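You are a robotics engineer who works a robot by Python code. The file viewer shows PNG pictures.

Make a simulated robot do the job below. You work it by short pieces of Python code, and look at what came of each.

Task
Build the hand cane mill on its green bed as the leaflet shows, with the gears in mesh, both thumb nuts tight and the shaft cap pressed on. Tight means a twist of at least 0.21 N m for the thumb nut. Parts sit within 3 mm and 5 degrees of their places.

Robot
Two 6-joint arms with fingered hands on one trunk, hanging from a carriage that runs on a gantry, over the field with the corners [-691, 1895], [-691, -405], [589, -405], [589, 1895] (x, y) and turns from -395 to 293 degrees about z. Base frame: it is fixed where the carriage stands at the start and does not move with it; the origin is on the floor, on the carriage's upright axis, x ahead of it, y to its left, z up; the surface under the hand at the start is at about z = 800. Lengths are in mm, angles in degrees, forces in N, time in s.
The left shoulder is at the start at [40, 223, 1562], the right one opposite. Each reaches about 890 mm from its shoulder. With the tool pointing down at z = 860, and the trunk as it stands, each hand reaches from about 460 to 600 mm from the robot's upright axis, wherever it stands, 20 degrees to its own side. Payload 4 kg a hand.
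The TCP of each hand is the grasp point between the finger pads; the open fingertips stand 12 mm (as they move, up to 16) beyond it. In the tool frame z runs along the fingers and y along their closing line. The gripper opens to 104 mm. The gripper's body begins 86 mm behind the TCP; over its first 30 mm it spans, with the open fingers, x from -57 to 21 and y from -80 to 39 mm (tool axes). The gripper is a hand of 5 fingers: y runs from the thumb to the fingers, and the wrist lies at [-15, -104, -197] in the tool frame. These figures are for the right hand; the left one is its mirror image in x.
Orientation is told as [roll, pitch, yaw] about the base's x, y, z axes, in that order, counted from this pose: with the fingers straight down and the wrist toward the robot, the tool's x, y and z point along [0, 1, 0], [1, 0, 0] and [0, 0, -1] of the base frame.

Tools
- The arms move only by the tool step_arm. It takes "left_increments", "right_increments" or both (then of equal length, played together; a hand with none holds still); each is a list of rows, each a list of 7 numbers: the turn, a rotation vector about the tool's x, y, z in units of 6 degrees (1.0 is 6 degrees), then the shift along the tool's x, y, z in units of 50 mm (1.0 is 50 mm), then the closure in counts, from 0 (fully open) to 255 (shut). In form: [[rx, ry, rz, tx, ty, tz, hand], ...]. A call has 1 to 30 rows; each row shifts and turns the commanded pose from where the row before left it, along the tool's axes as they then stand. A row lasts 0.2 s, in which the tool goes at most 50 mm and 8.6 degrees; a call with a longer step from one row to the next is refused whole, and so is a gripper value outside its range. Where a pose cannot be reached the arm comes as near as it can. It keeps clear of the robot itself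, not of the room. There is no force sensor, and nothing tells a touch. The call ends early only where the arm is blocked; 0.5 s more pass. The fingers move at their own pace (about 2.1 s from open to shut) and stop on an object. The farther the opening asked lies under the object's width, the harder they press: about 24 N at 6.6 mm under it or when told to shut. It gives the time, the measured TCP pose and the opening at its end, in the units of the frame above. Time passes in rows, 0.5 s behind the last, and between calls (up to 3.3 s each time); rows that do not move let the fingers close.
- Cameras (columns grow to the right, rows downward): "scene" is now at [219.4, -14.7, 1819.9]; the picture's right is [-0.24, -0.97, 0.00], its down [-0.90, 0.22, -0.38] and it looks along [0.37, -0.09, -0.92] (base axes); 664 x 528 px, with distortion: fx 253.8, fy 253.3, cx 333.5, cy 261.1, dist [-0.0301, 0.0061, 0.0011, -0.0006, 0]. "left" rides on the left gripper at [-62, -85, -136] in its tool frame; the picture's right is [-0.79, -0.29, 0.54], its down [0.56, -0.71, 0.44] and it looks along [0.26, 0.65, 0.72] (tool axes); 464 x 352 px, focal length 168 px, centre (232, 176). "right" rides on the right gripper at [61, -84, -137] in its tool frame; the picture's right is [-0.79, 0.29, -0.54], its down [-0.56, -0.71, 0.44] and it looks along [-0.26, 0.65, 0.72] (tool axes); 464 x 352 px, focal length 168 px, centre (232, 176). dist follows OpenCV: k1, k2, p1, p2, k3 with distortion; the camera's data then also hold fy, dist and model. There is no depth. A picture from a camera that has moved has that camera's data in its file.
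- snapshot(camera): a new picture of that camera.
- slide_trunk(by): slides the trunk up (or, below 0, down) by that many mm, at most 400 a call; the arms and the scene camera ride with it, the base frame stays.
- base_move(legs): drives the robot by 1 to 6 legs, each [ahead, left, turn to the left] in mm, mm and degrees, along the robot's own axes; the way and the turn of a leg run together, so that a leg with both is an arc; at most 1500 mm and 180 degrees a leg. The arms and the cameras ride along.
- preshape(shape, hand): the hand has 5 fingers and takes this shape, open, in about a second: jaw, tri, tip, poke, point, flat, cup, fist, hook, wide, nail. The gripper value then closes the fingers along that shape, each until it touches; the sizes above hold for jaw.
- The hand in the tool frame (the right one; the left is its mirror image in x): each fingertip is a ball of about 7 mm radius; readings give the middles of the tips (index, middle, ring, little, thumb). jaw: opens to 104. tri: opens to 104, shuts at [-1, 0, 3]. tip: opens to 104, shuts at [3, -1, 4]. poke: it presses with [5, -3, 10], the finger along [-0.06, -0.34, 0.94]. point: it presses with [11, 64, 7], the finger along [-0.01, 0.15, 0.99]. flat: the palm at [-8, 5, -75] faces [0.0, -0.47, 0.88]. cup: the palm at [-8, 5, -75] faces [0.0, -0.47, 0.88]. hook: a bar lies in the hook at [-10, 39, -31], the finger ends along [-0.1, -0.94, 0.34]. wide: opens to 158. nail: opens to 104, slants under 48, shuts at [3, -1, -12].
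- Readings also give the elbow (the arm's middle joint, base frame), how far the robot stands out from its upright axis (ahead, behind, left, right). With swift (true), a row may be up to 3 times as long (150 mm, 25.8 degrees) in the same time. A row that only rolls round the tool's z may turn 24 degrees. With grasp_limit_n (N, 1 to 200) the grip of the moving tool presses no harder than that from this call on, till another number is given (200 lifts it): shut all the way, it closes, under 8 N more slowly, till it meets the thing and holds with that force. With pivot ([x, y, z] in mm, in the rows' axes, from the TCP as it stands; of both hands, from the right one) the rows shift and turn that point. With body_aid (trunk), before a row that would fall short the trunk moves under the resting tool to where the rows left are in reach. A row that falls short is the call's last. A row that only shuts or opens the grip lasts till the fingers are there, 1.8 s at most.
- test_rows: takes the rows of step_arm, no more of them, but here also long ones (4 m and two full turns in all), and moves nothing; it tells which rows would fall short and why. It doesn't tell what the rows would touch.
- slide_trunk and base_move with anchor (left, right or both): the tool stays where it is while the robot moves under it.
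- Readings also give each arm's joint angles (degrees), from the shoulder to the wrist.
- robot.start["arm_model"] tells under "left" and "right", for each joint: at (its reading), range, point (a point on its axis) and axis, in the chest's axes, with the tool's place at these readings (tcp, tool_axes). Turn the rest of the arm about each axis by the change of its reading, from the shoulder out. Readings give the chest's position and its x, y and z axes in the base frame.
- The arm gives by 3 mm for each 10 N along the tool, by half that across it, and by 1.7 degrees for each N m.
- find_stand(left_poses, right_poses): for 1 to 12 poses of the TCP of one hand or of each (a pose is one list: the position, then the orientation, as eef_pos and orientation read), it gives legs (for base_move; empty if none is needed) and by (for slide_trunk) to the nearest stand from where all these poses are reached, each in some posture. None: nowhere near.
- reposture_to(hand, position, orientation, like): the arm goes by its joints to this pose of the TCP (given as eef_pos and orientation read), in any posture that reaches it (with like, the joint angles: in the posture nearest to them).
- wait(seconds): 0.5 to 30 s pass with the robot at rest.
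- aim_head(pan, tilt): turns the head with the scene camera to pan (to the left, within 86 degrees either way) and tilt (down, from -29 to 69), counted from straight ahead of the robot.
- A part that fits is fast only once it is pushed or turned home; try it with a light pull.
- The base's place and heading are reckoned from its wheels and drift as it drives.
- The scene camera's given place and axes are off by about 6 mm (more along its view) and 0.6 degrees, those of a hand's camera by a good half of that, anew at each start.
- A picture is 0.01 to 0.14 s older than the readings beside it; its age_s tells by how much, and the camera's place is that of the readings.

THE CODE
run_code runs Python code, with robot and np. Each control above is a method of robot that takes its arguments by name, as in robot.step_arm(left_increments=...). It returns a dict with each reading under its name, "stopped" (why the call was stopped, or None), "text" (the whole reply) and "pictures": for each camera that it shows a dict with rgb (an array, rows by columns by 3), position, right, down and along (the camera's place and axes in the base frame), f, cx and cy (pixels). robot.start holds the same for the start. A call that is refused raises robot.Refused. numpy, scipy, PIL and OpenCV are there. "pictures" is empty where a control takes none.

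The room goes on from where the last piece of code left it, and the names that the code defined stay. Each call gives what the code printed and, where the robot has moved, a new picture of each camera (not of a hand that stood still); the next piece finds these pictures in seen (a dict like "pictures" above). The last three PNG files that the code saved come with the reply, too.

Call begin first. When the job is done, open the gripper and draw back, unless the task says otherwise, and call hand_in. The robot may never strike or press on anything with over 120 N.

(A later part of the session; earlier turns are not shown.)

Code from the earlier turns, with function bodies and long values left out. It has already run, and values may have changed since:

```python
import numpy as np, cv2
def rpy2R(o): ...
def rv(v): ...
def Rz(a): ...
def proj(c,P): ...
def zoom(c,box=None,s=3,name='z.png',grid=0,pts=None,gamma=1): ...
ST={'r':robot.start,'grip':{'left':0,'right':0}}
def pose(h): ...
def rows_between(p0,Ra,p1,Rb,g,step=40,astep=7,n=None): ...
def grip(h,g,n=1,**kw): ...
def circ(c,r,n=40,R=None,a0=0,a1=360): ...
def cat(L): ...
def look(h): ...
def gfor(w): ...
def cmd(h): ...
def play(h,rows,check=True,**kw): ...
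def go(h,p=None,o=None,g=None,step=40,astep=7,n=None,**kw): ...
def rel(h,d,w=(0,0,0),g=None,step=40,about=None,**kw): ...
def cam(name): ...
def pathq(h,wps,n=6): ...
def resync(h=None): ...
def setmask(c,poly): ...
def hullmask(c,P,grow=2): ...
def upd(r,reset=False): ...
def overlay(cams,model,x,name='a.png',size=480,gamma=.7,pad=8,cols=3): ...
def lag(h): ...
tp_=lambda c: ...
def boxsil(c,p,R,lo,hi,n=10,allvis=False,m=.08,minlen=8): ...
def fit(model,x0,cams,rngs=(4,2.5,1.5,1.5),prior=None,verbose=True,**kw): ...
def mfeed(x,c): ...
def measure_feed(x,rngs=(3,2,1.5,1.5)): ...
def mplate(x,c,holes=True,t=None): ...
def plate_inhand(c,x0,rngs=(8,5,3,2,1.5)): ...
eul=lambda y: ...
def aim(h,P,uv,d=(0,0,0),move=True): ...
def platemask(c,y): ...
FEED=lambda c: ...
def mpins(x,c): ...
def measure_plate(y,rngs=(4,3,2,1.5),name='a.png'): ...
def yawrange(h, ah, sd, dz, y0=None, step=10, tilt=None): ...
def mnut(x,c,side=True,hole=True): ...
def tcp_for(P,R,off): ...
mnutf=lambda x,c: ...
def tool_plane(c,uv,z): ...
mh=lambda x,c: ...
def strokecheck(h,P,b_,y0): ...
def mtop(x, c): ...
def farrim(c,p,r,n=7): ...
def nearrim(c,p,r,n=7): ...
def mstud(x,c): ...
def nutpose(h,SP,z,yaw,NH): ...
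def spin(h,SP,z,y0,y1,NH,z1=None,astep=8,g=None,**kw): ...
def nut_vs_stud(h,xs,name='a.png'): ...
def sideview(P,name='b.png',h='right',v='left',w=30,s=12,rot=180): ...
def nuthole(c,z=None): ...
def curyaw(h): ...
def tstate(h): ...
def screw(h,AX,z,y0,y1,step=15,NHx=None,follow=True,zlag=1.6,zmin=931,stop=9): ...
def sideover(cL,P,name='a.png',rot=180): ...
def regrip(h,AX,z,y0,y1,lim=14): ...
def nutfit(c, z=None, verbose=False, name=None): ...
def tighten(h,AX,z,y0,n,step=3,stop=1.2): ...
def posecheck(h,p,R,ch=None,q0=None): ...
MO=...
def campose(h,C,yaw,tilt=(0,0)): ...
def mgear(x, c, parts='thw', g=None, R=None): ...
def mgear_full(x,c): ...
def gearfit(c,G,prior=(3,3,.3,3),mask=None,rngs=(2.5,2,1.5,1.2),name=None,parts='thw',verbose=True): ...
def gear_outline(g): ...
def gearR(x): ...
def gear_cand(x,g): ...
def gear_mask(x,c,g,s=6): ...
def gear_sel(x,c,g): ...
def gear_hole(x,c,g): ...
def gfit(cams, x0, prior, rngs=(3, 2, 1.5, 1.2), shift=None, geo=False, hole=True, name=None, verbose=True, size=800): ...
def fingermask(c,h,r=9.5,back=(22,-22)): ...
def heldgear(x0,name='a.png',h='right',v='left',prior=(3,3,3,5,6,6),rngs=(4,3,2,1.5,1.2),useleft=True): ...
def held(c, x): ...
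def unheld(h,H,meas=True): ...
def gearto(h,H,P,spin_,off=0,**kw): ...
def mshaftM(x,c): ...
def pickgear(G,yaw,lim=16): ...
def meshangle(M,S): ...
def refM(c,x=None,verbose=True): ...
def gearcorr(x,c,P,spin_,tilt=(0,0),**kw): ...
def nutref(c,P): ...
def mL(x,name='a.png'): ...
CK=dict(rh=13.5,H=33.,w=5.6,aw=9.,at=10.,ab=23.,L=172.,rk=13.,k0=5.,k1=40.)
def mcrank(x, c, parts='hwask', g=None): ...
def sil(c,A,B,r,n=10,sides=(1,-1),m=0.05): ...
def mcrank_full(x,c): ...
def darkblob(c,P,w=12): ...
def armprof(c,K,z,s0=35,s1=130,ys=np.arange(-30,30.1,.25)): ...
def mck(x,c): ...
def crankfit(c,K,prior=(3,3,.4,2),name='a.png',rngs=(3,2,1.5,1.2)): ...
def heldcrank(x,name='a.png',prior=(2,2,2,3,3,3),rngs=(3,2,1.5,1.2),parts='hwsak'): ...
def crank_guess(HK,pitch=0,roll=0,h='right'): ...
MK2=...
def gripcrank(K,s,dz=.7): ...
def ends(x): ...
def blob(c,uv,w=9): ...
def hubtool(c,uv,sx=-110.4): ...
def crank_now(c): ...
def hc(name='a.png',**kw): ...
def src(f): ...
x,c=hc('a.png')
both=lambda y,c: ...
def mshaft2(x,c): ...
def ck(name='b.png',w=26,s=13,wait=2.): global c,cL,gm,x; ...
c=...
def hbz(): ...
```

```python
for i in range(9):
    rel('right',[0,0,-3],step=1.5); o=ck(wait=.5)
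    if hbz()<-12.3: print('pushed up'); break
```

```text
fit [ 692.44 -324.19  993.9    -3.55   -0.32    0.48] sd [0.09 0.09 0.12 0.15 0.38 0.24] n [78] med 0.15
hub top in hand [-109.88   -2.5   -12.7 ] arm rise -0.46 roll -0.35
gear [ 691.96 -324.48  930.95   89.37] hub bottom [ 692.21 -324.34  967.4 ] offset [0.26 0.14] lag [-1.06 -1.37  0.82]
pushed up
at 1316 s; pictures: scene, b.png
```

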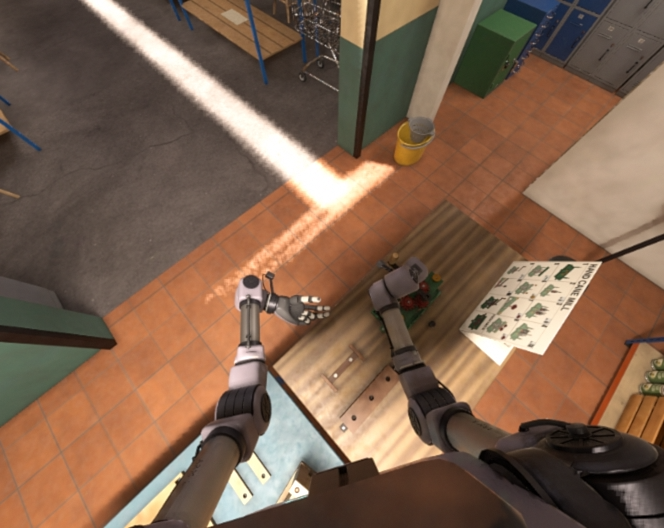

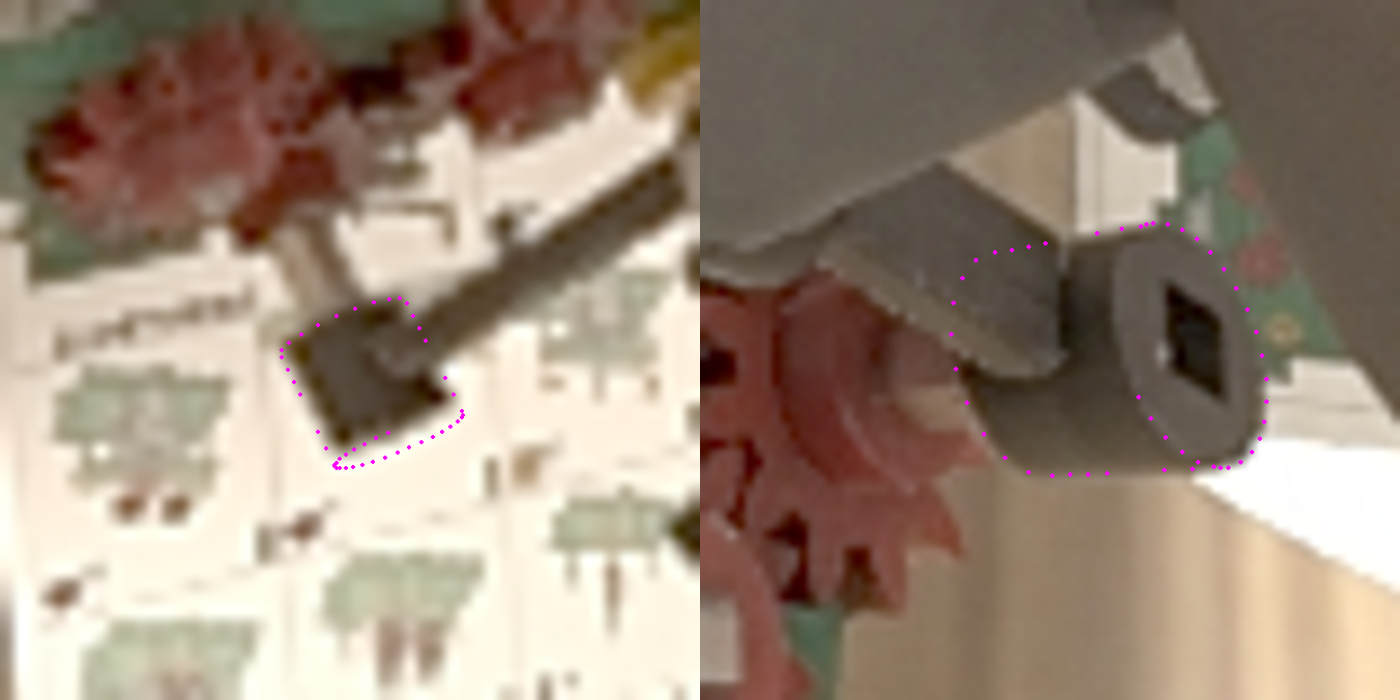

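```python
SH=np.array([693.2,-324.4,980.])
def wig(r=1.2,a=1.5,dz=0,n=8,cyc=1):
    p0,R0=cmd('right'); rows=[]; pa,Ra=p0,R0
    for k in range(1,n*cyc+1):
        t=2*np.pi*k/n; last=k==n*cyc
        W=Rz(0 if last else a*np.sin(t+.8)); d=np.array([0,0,0.]) if last else np.array([r*np.cos(t),r*np.sin(t),0])
        p=SH+W@(p0-SH)+d+[0,0,dz*k/(n*cyc)]; R=W@R0
        rows+=rows_between(pa,Ra,p,R,ST['grip']['right'],n=1); pa,Ra=p,R
    return play('right',rows)
wig(); o=ck(wait=.5)
```

```text
fit [ 691.13 -329.58  988.89   -0.03   -4.14   -5.54] sd [0.22 0.14 0.22 0.18 0.54 0.31] n [58] med 0.31
hub top in hand [-110.58    1.     -7.49] arm rise 5.54 roll -4.13
gear [ 693.33 -325.71  930.95   89.9 ] hub bottom [ 693.68 -331.49  962.58] offset [ 0.36 -5.77] lag [-2.   -2.56  0.51]
at 1319 s; pictures: scene, right, b.png
```

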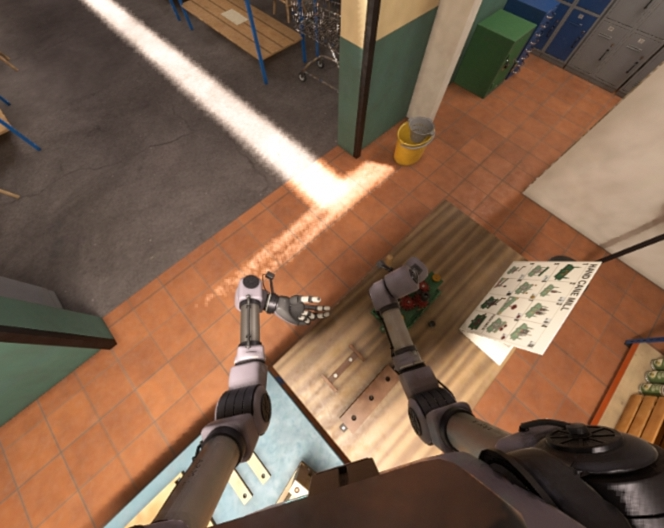

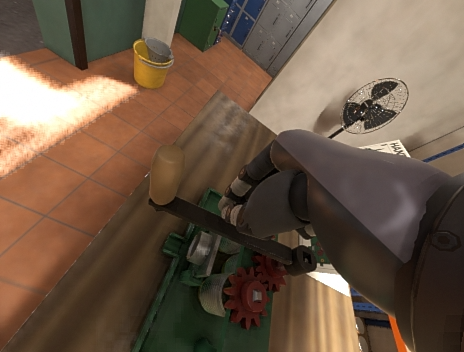

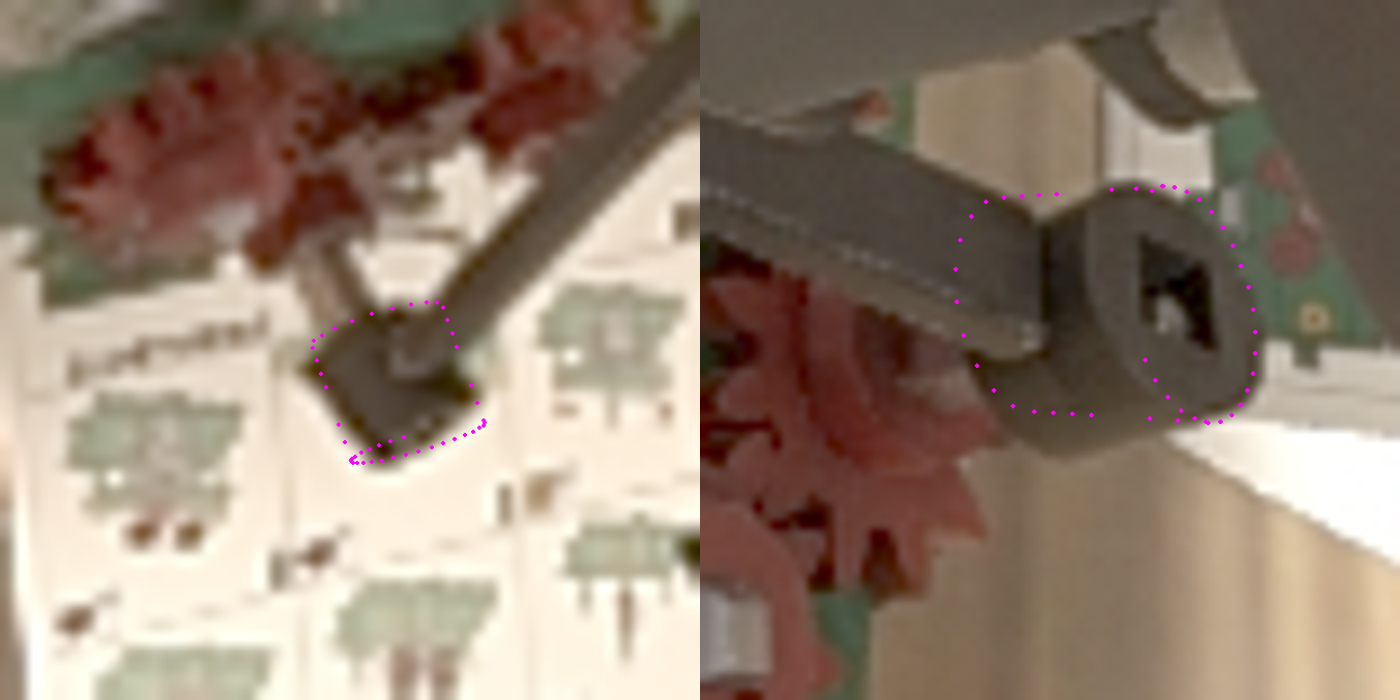

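```python
print(ST['r']['right_width'],ST['r']['right_fingertips'],pose('right')[0])
c=look('right'); cL=cam('left')
zoom(c,(130,120,340,330),5,None,gamma=.55).save('a.png')
u,v=proj(cL,[760,-330,960]); zoom(cL,(u-75,v-75,u+75,v+75),7,None,gamma=.6).rotate(180).save('b.png')
```

```text
0.0 [[5.6, 5.0, 4.3], [-10.0, 1.6, 1.8], [-26.2, -5.2, -64.4], [-41.7, -9.2, -70.0], [-0.2, 0.5, 1.9]] [ 801.4 -331.9  986.8]
at 1320 s; pictures: scene, a.png, b.png
```

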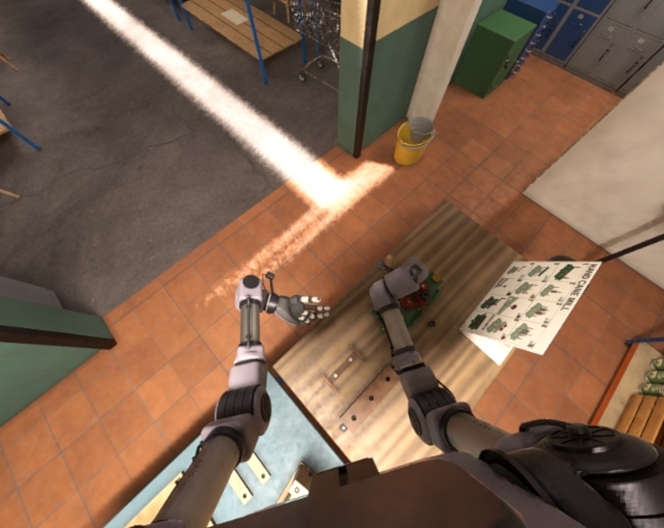

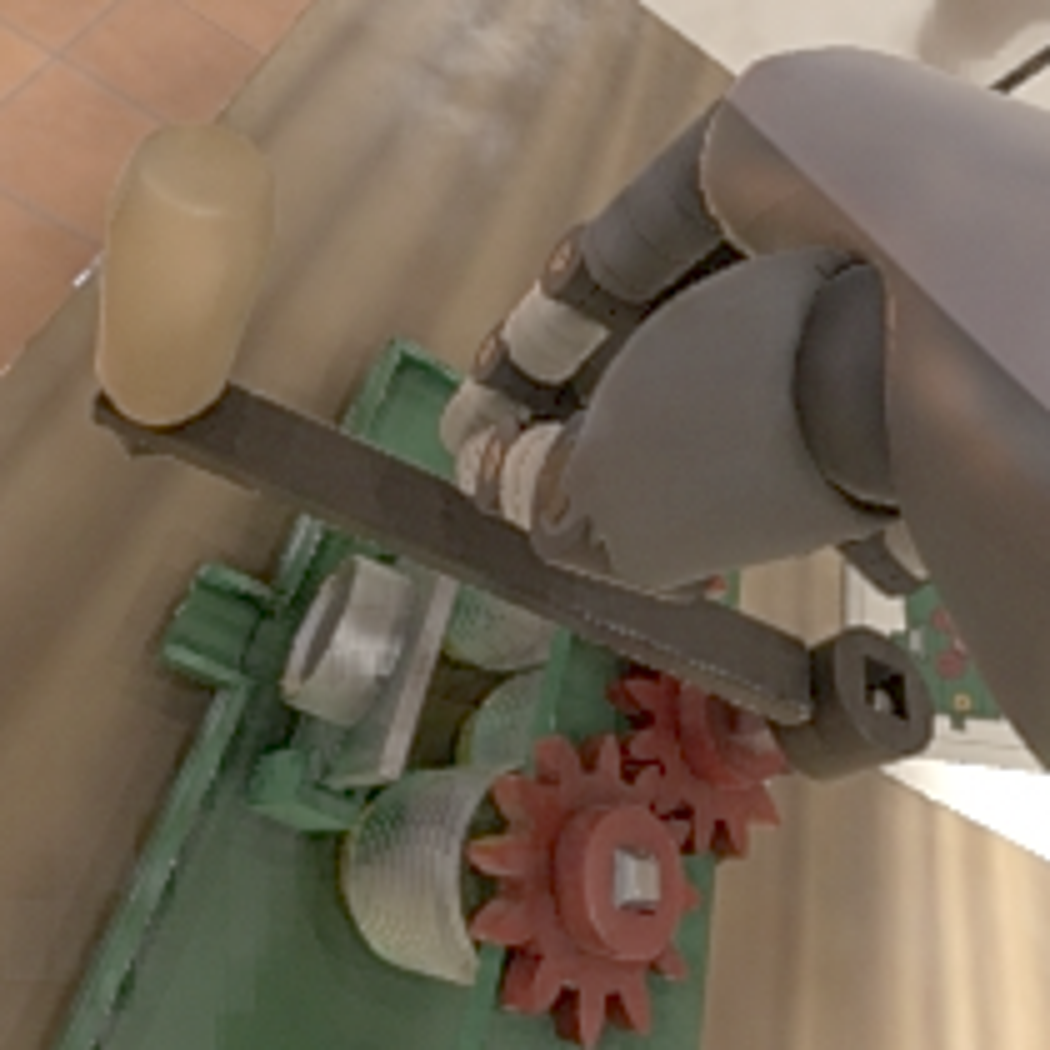

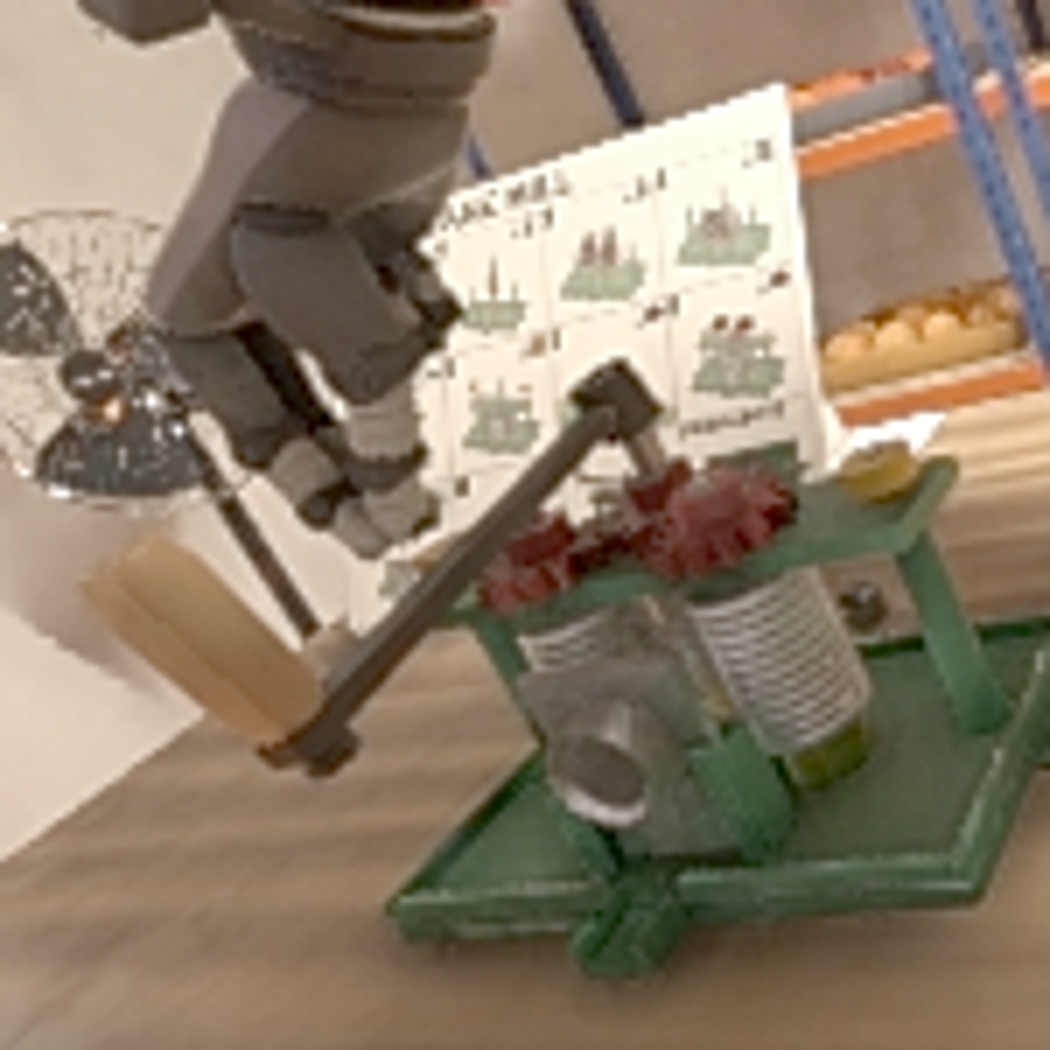

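```python
c1=setmask(look('right'),MK2); cL=cam('left')
K0=np.array([696.,-324.4,988.,-2,0,11.])
K=fit(lambda x,c:mcrank(x,c,'hwsak'),K0,[c1],rngs=(6,4,3,2,1.5,1.2),prior=(2,2,3,4,3,4),thr=2)
rel('right',[0,0,70],step=15)
grip('right',gfor(60))
c2=look('right'); 
overlay([c1,c2,cL],mcrank,K,'a.png',size=650,gamma=.5)
```

```text
fit [ 697.41 -327.65  991.63   -0.02    4.15   10.08] sd [0.16 0.1  0.15 0.16 0.38 0.28] n [77] med 0.2
at 1324 s; pictures: scene, right, a.png
```

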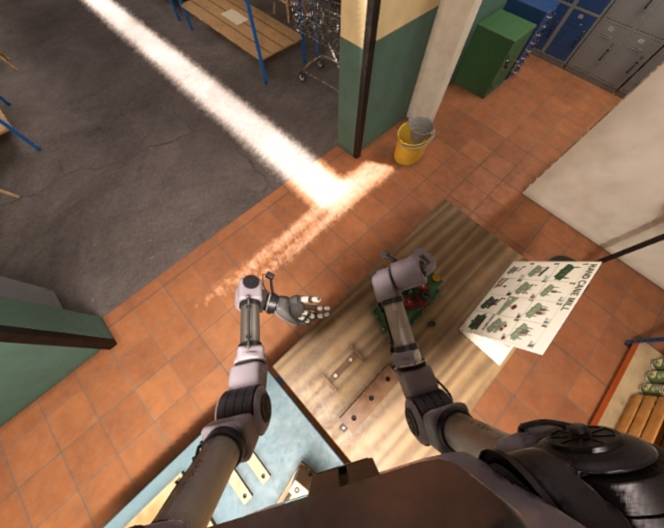

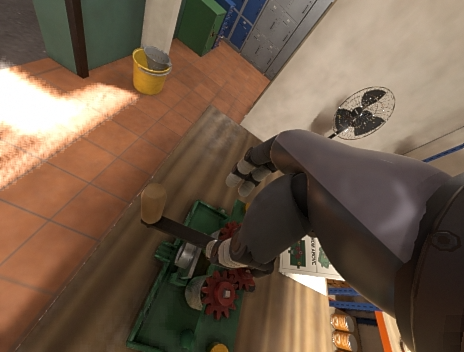

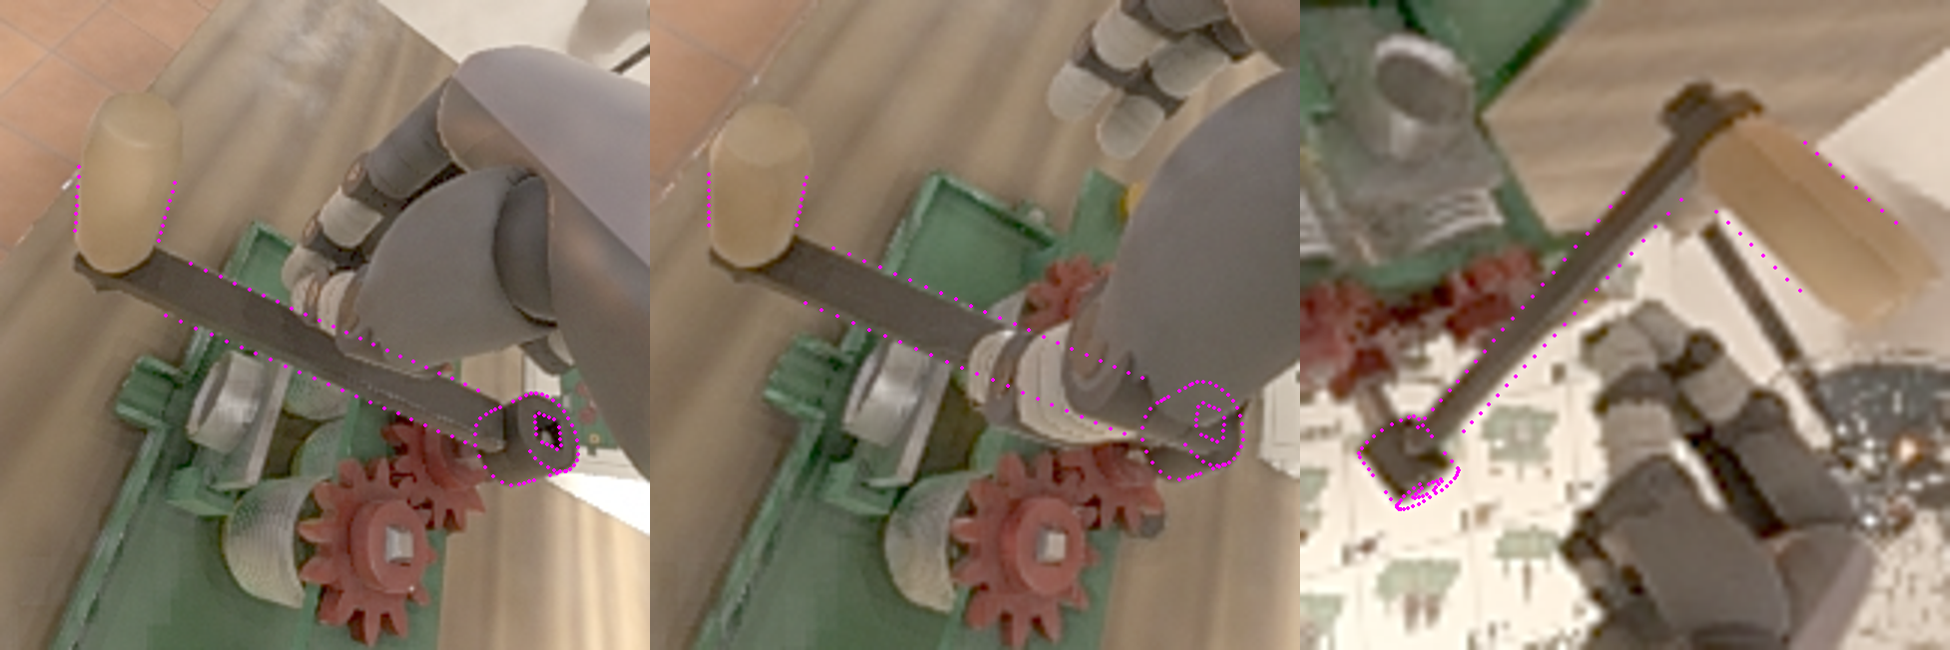

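```python
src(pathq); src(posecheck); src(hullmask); print(MO,MK2)
def knobpt(K,h=60): return K[:3]+gearR(K)@np.array([CK['L'],0,h])
print(knobpt(K),knobpt(K,38))
```

```text
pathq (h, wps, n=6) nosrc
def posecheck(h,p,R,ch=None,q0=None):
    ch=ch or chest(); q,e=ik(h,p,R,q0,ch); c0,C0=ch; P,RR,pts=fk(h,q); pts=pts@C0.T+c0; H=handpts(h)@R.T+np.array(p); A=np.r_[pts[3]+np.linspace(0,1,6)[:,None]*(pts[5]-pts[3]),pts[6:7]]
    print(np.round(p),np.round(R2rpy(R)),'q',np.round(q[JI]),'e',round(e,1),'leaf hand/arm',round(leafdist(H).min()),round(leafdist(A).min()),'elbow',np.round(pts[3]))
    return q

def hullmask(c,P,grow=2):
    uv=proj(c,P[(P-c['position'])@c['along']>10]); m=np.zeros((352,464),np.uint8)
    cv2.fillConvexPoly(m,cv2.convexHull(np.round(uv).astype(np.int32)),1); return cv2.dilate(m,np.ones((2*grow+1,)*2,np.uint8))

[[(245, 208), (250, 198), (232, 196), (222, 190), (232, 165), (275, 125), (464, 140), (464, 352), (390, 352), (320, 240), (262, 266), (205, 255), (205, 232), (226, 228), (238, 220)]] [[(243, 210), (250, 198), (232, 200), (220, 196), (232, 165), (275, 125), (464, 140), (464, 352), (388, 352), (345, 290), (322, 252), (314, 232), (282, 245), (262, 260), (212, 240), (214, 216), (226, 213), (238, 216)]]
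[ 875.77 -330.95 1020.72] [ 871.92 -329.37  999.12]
at 1324 s; pictures: none, as the robot has not moved
```

```python
q=None
Rk=gearR(K)
for yaw in(-90,):
    q=posecheck('right',knobpt(K,100),Rk@Rz(-K[3])@rpy2R([0,0,yaw]),q0=q)
    q=posecheck('right',knobpt(K,38),Rk@Rz(-K[3])@rpy2R([0,0,yaw]),q0=q)
    q=posecheck('right',[864,-324,1030],rpy2R([0,0,yaw]),q0=q)
    for az in(0,-22,-45,-68,-90):
        P=np.r_[693.2+170.5*np.cos(np.radians(az)),-324.4+170.5*np.sin(np.radians(az)),1008]
        posecheck('right',P,rpy2R([0,0,yaw]),q0=q)
        q=posecheck('right',P,rpy2R([0,0,yaw+az]),q0=q)
print([(j['range']) for j in robot.start['arm_model']['right']['joints']] if 'joints' in robot.start['arm_model']['right'] else robot.start['arm_model']['right'].keys())
```

```text
[ 883. -334. 1060.] [-10.   4. -90.] q [ 19.  -9.  73. -42. -85.  60.] e 0.0 leaf hand/arm 392 472 elbow [ 652.  -59. 1247.]
[ 872. -329.  999.] [-10.   4. -90.] q [ 17.  -8.  65. -42. -76.  67.] e 0.0 leaf hand/arm 352 462 elbow [ 640.  -59. 1242.]
[ 864 -324 1030] [  0.   0. -90.] q [  8.  -9.  81. -43. -72.  67.] e 0.0 leaf hand/arm 359 457 elbow [ 601.  -29. 1228.]
[ 864. -324. 1008.] [  0.   0. -90.] q [  8.  -8.  77. -43. -69.  70.] e 0.0 leaf hand/arm 348 453 elbow [ 599.  -33. 1227.]
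[ 864. -324. 1008.] [  0.   0. -90.] q [  8.  -8.  77. -43. -69.  70.] e 0.0 leaf hand/arm 348 453 elbow [ 599.  -33. 1227.]
[ 851. -388. 1008.] [  0.   0. -90.] q [ 12.  -1.  73. -35. -68.  68.] e 0.0 leaf hand/arm 337 413 elbow [ 595.  -85. 1229.]
[ 851. -388. 1008.] [   0.    0. -112.] q [ 19.  -2.  63. -40. -79.  89.] e 0.0 leaf hand/arm 317 434 elbow [ 632.  -94. 1243.]
[ 814. -445. 1008.] [  0.   0. -90.] q [ 12.   8.  72. -26. -66.  66.] e 0.0 leaf hand/arm 305 369 elbow [ 570. -128. 1232.]
[ 814. -445. 1008.] [   0.    0. -135.] q [ 27.   4.  50. -32. -87. 107.] e 0.0 leaf hand/arm 275 423 elbow [ 652. -152. 1268.]
[ 757. -482. 1008.] [  0.   0. -90.] q [  7.  16.  75. -18. -65.  65.] e 0.0 leaf hand/arm 256 320 elbow [ 522. -155. 1235.]
[ 757. -482. 1008.] [   0.    0. -158.] q [ 33.  11.  39. -22. -93. 123.] e 0.0 leaf hand/arm 229 414 elbow [ 654. -198. 1292.]
[ 693. -495. 1008.] [  0.   0. -90.] q [ -1.  24.  82. -10. -63.  67.] e 0.0 leaf hand/arm 200 277 elbow [ 458. -168. 1244.]
[ 693. -495. 1008.] [   0.    0. -180.] q [  33.   17.   37.  -10. -100.  137.] e 0.0 leaf hand/arm 189 389 elbow [ 633. -228. 1302.]
dict_keys(['at', 'range', 'point', 'axis', 'slides', 'tcp', 'tool_axes'])
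at 1324 s; pictures: none, as the robot has not moved
```

```python
Rg=gearR(K)@Rz(-K[3])@rpy2R([0,0,-90])
go('right',[810,-333,1068],step=15)
go('right',knobpt(K,100),Rg,step=15,astep=3)
c3=setmask(look('right'),MO); cL=cam('left')
def mknob(x,c):
    p=np.array(x[:3]); R=rv([x[3],x[4],0]); v=R.T@(c['position']-p)
    return cat([sil(c,p-R[:,2]*55,p-R[:,2]*8,x[5],10)])
overlay([c3,cL],lambda x,c:cat([mcrank(x,c,'ak'),circ(knobpt(x,60),11,16,gearR(x))]),K,'a.png',size=900,gamma=.55)
```

```text
at 1326 s; pictures: scene, right, a.png
```

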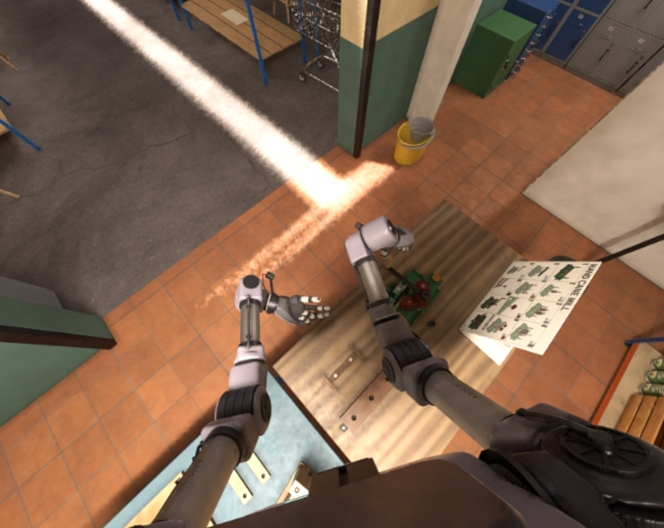

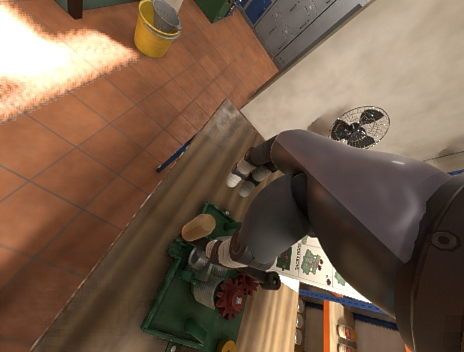

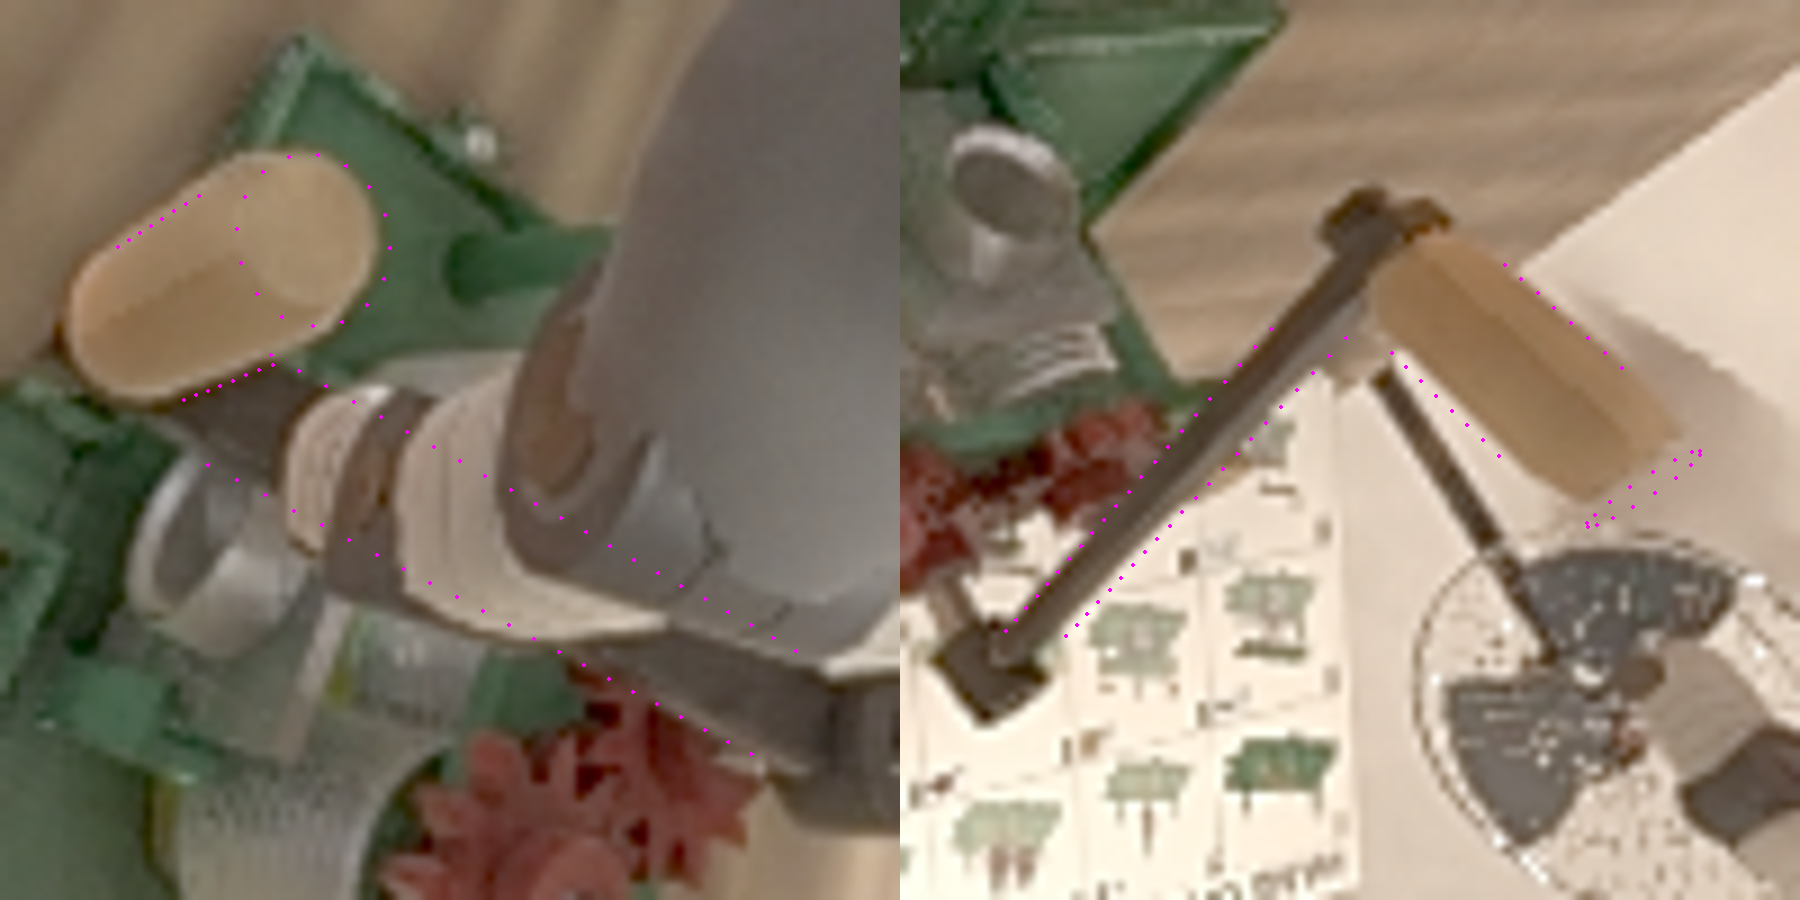

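```python
c2m=setmask(c2,MO)
def mkn(x,c):
    p=np.array(x[:3]); R=rv([x[3],x[4],0]); v=R.T@(c['position']-p); a=np.degrees(np.arctan2(v[1],v[0]))
    return cat([sil(c,p-R[:,2]*50,p-R[:,2]*8,x[5],10),circ(p,x[6],12,R,a+110,a+250)])
kn=fit(mkn,np.r_[knobpt(K,58),K[4],K[5],12.7,11.],[c1,c2m,c3],rngs=(3,2,1.5,1.2),prior=[3,3,3,2,2,1,2],thr=1.5)
overlay([c1,c2m,c3],mkn,kn,'a.png',size=600,gamma=.55)
Rn=rv([kn[3],kn[4],0]); print(kn[:3]-Rn[:,2]*20)
```

```text
fit [ 875.31 -332.68 1017.94    4.77    9.26   12.98    9.81] sd [0.11 0.22 0.39 0.43 0.22 0.06 0.24] n [28, 26, 30] med 0.2
[ 872.1  -331.03  998.27]
at 1326 s; pictures: a.png
```

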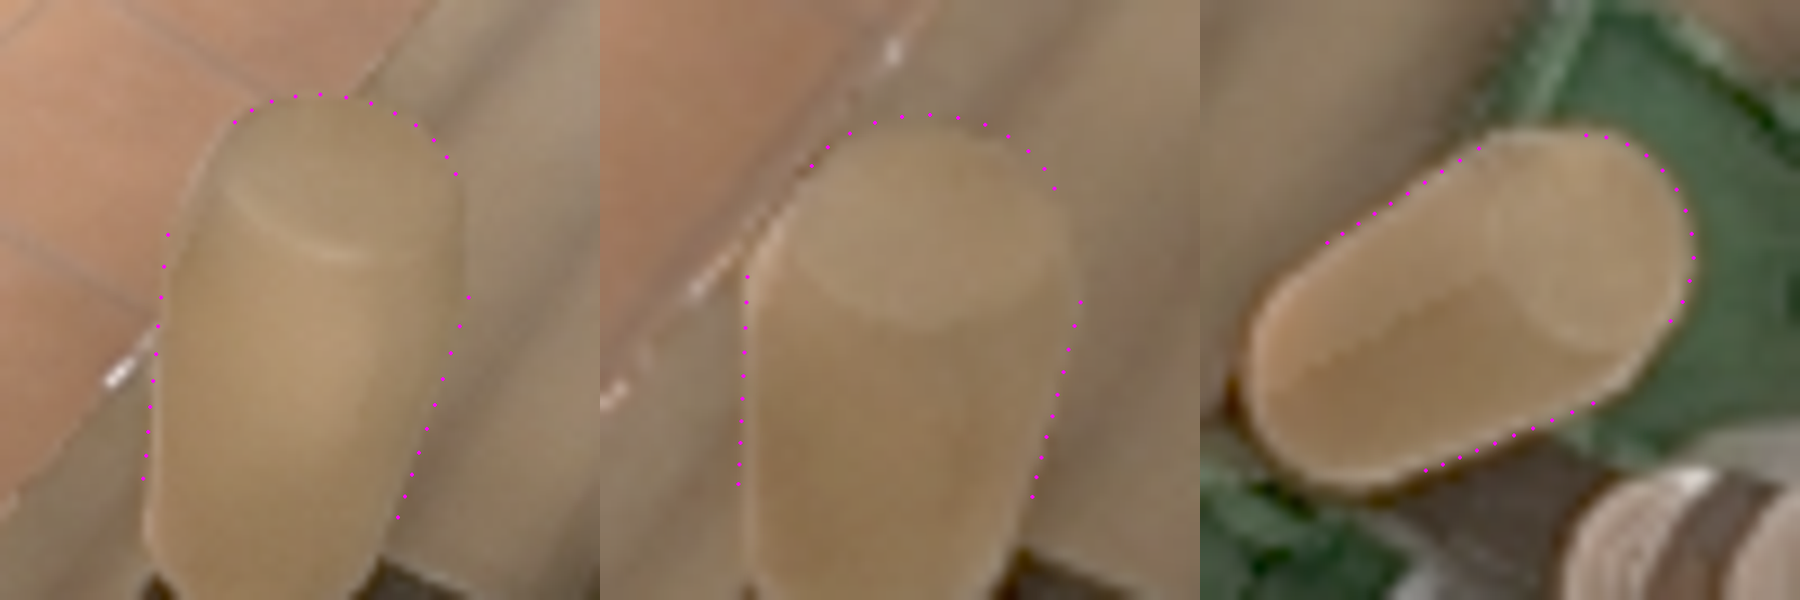

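```python
Rg=Rn@rpy2R([0,0,-90]); KG=kn[:3]-Rn[:,2]*22
resync()
go('right',kn[:3]+Rn[:,2]*20-Rg@np.array([-1,.8,0]),Rg,step=10)
go('right',KG-Rg@np.array([-1,.8,0]),Rg,step=7)
c4=setmask(look('right'),MO); cL=cam('left')
k2=fit(lambda x,c:mkn(np.r_[x,kn[3:]],c),kn[:3],[c4],rngs=(3,2,1.5,1.2),prior=[2,2,1],thr=1.5)
print('in hand',c4['tcp'][1].T@(k2-Rn[:,2]*22-c4['tcp'][0]), np.array(ST['r']['right_fingertips'])[[0,1,4]])
overlay([c4,cL],lambda x,c:(np.r_[mkn(np.r_[k2,kn[3:]],c)[0],tp_(c4)[[0,1,4]]],None),kn,'a.png',size=700,gamma=.55,pad=20)
```

```text
fit [ 874.86 -331.89 1017.98] sd [0.5  0.67 1.  ] n [13] med 0.24
in hand [-1.51  1.09 -0.1 ] [[  8.7  36.4   3.8]
 [-10.3  36.8   4.7]
 [ -0.4 -37.7   3. ]]
at 1329 s; pictures: scene, right, a.png
```

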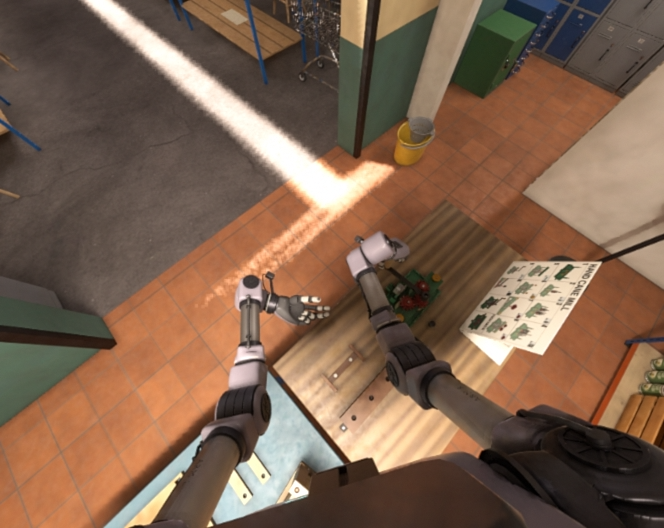

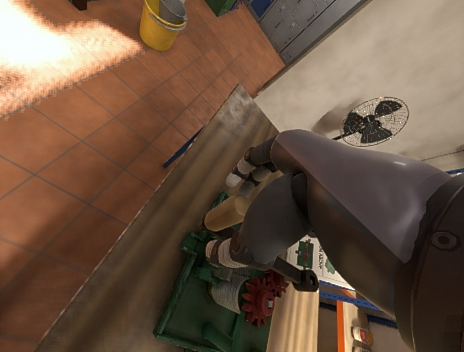

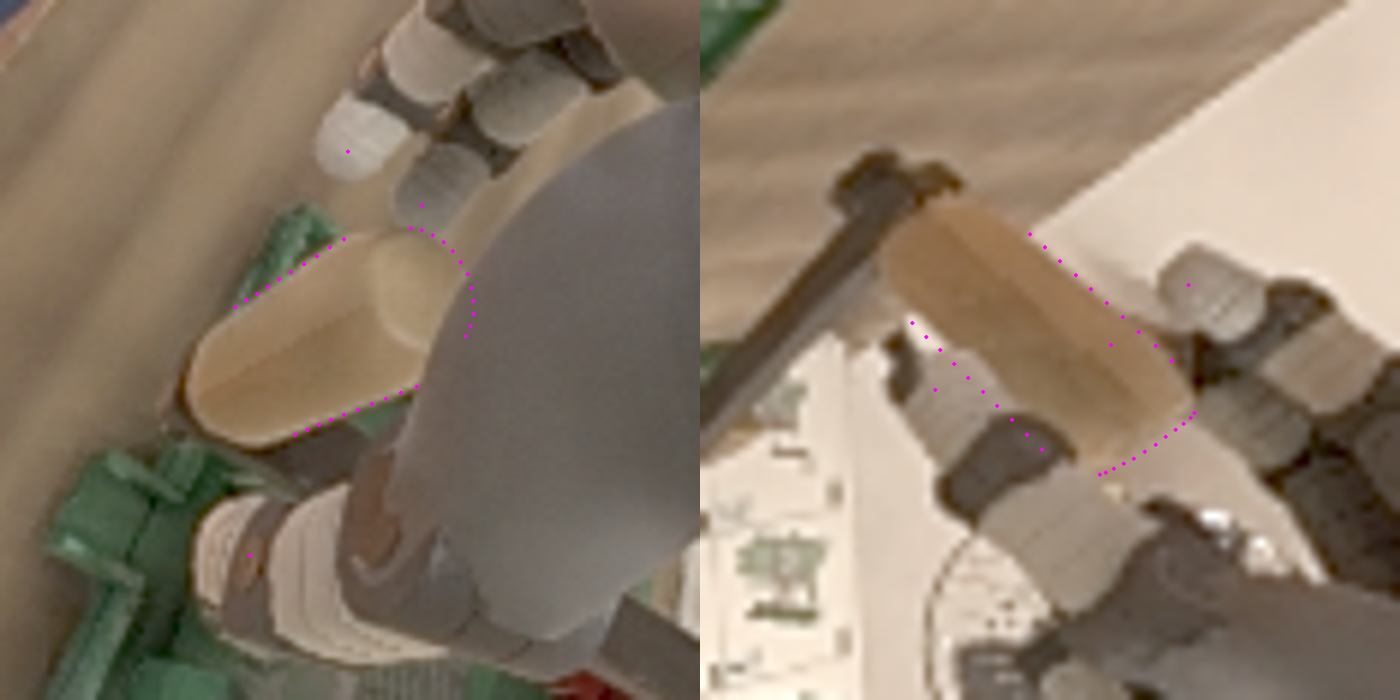

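```python
grip('right',gfor(33)); grip('right',255,grasp_limit_n=14)
print(ST['r']['right_width'],np.array(ST['r']['right_fingertips'])[[0,1,4]],lag('right'))
MKB=[[(243,210),(250,198),(232,200),(220,196),(232,165),(275,125),(464,140),(464,352),(388,352),(345,290),(322,252),(314,232),(282,245),(262,262),(210,245),(210,216),(226,213),(238,216)]]
def kk(K0,name='a.png',prior=(2,2,4,3,3,3),rngs=(4,3,2,1.5,1.2)):
    global c,cL
    upd(robot.wait(seconds=.5)); c=setmask(look('right'),MKB); cL=cam('left')
    K1=fit(lambda x,c:mcrank(x,c,'hsak'),K0,[c],rngs=rngs,prior=prior,thr=2)
    print('lag',lag('right'),'w',ST['r']['right_width'],'knob in hand',c['tcp'][1].T@(knobpt(K1,36)-c['tcp'][0]))
    if name: overlay([c,cL],mcrank,K1,name,size=850,gamma=.55)
    return K1
K=kk(K); 
```

```text
17.0 [[  7.   12.7   3.4]
 [ -9.7  13.9   2.4]
 [  0.1 -16.1   2.2]] [0.35 0.84 0.97]
fit [ 695.6  -327.59  988.86   -0.25    5.55   11.09] sd [0.71 0.22 0.45 0.2  0.59 0.53] n [65] med 0.16
lag [0.07 0.61 0.97] w 15.4 knob in hand [-2.69  1.6   5.52]
at 1333 s; pictures: scene, right, a.png
```

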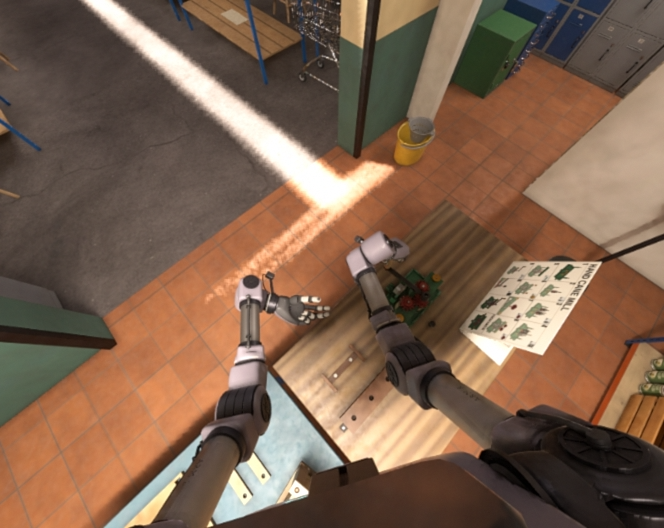

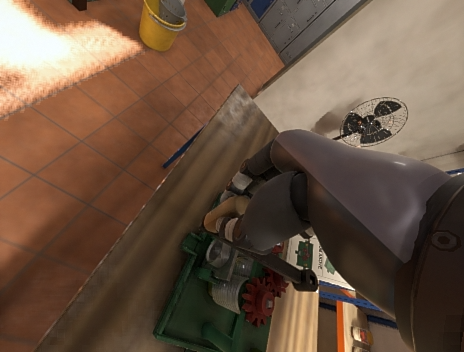

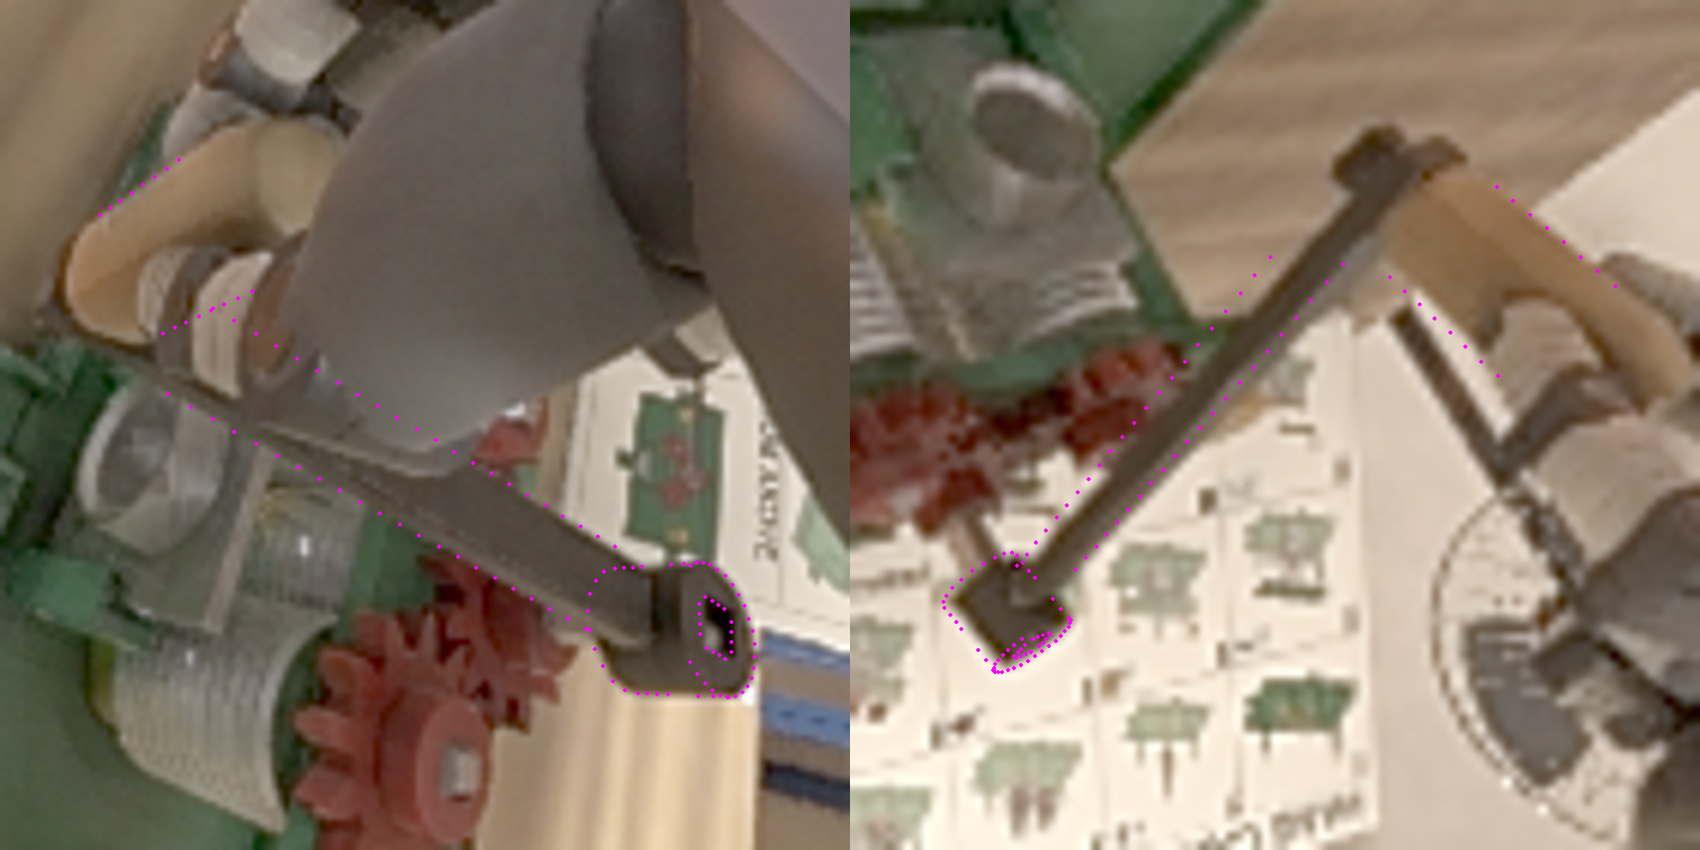

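```python
upd(robot.wait(seconds=1)); print(ST['r']['right_width'],np.array(ST['r']['right_fingertips'])[[0,1,4]])
PV=np.array([693.2,-324.4,969.])
w=np.array([-2.2,-4.5,0])
rel('right',[0,0,0],w=w,about=PV,step=3,astep=1)
Kp=K.copy(); Kp[:3]=PV+rv(w)@(K[:3]-PV); Kp[4:]+=w[:2]
K=kk(Kp); print(np.array(ST['r']['right_fingertips'])[[0,1,4]])
```

```text
15.4 [[  7.4  11.8   2.5]
 [-10.6  13.7   4.3]
 [ -0.3 -13.9   2.2]]
fit [ 692.13 -328.67  986.76    0.2     4.52    6.56] sd [0.68 0.23 0.51 0.21 0.58 0.53] n [63] med 0.09
lag [-0.73  1.23 -0.07] w 14.5 knob in hand [-2.99  2.27  7.24]
[[  7.4  11.8   2.5]
 [-10.6  13.7   4.3]
 [ -0.3 -13.9   2.2]]
at 1337 s; pictures: scene, right, a.png
```

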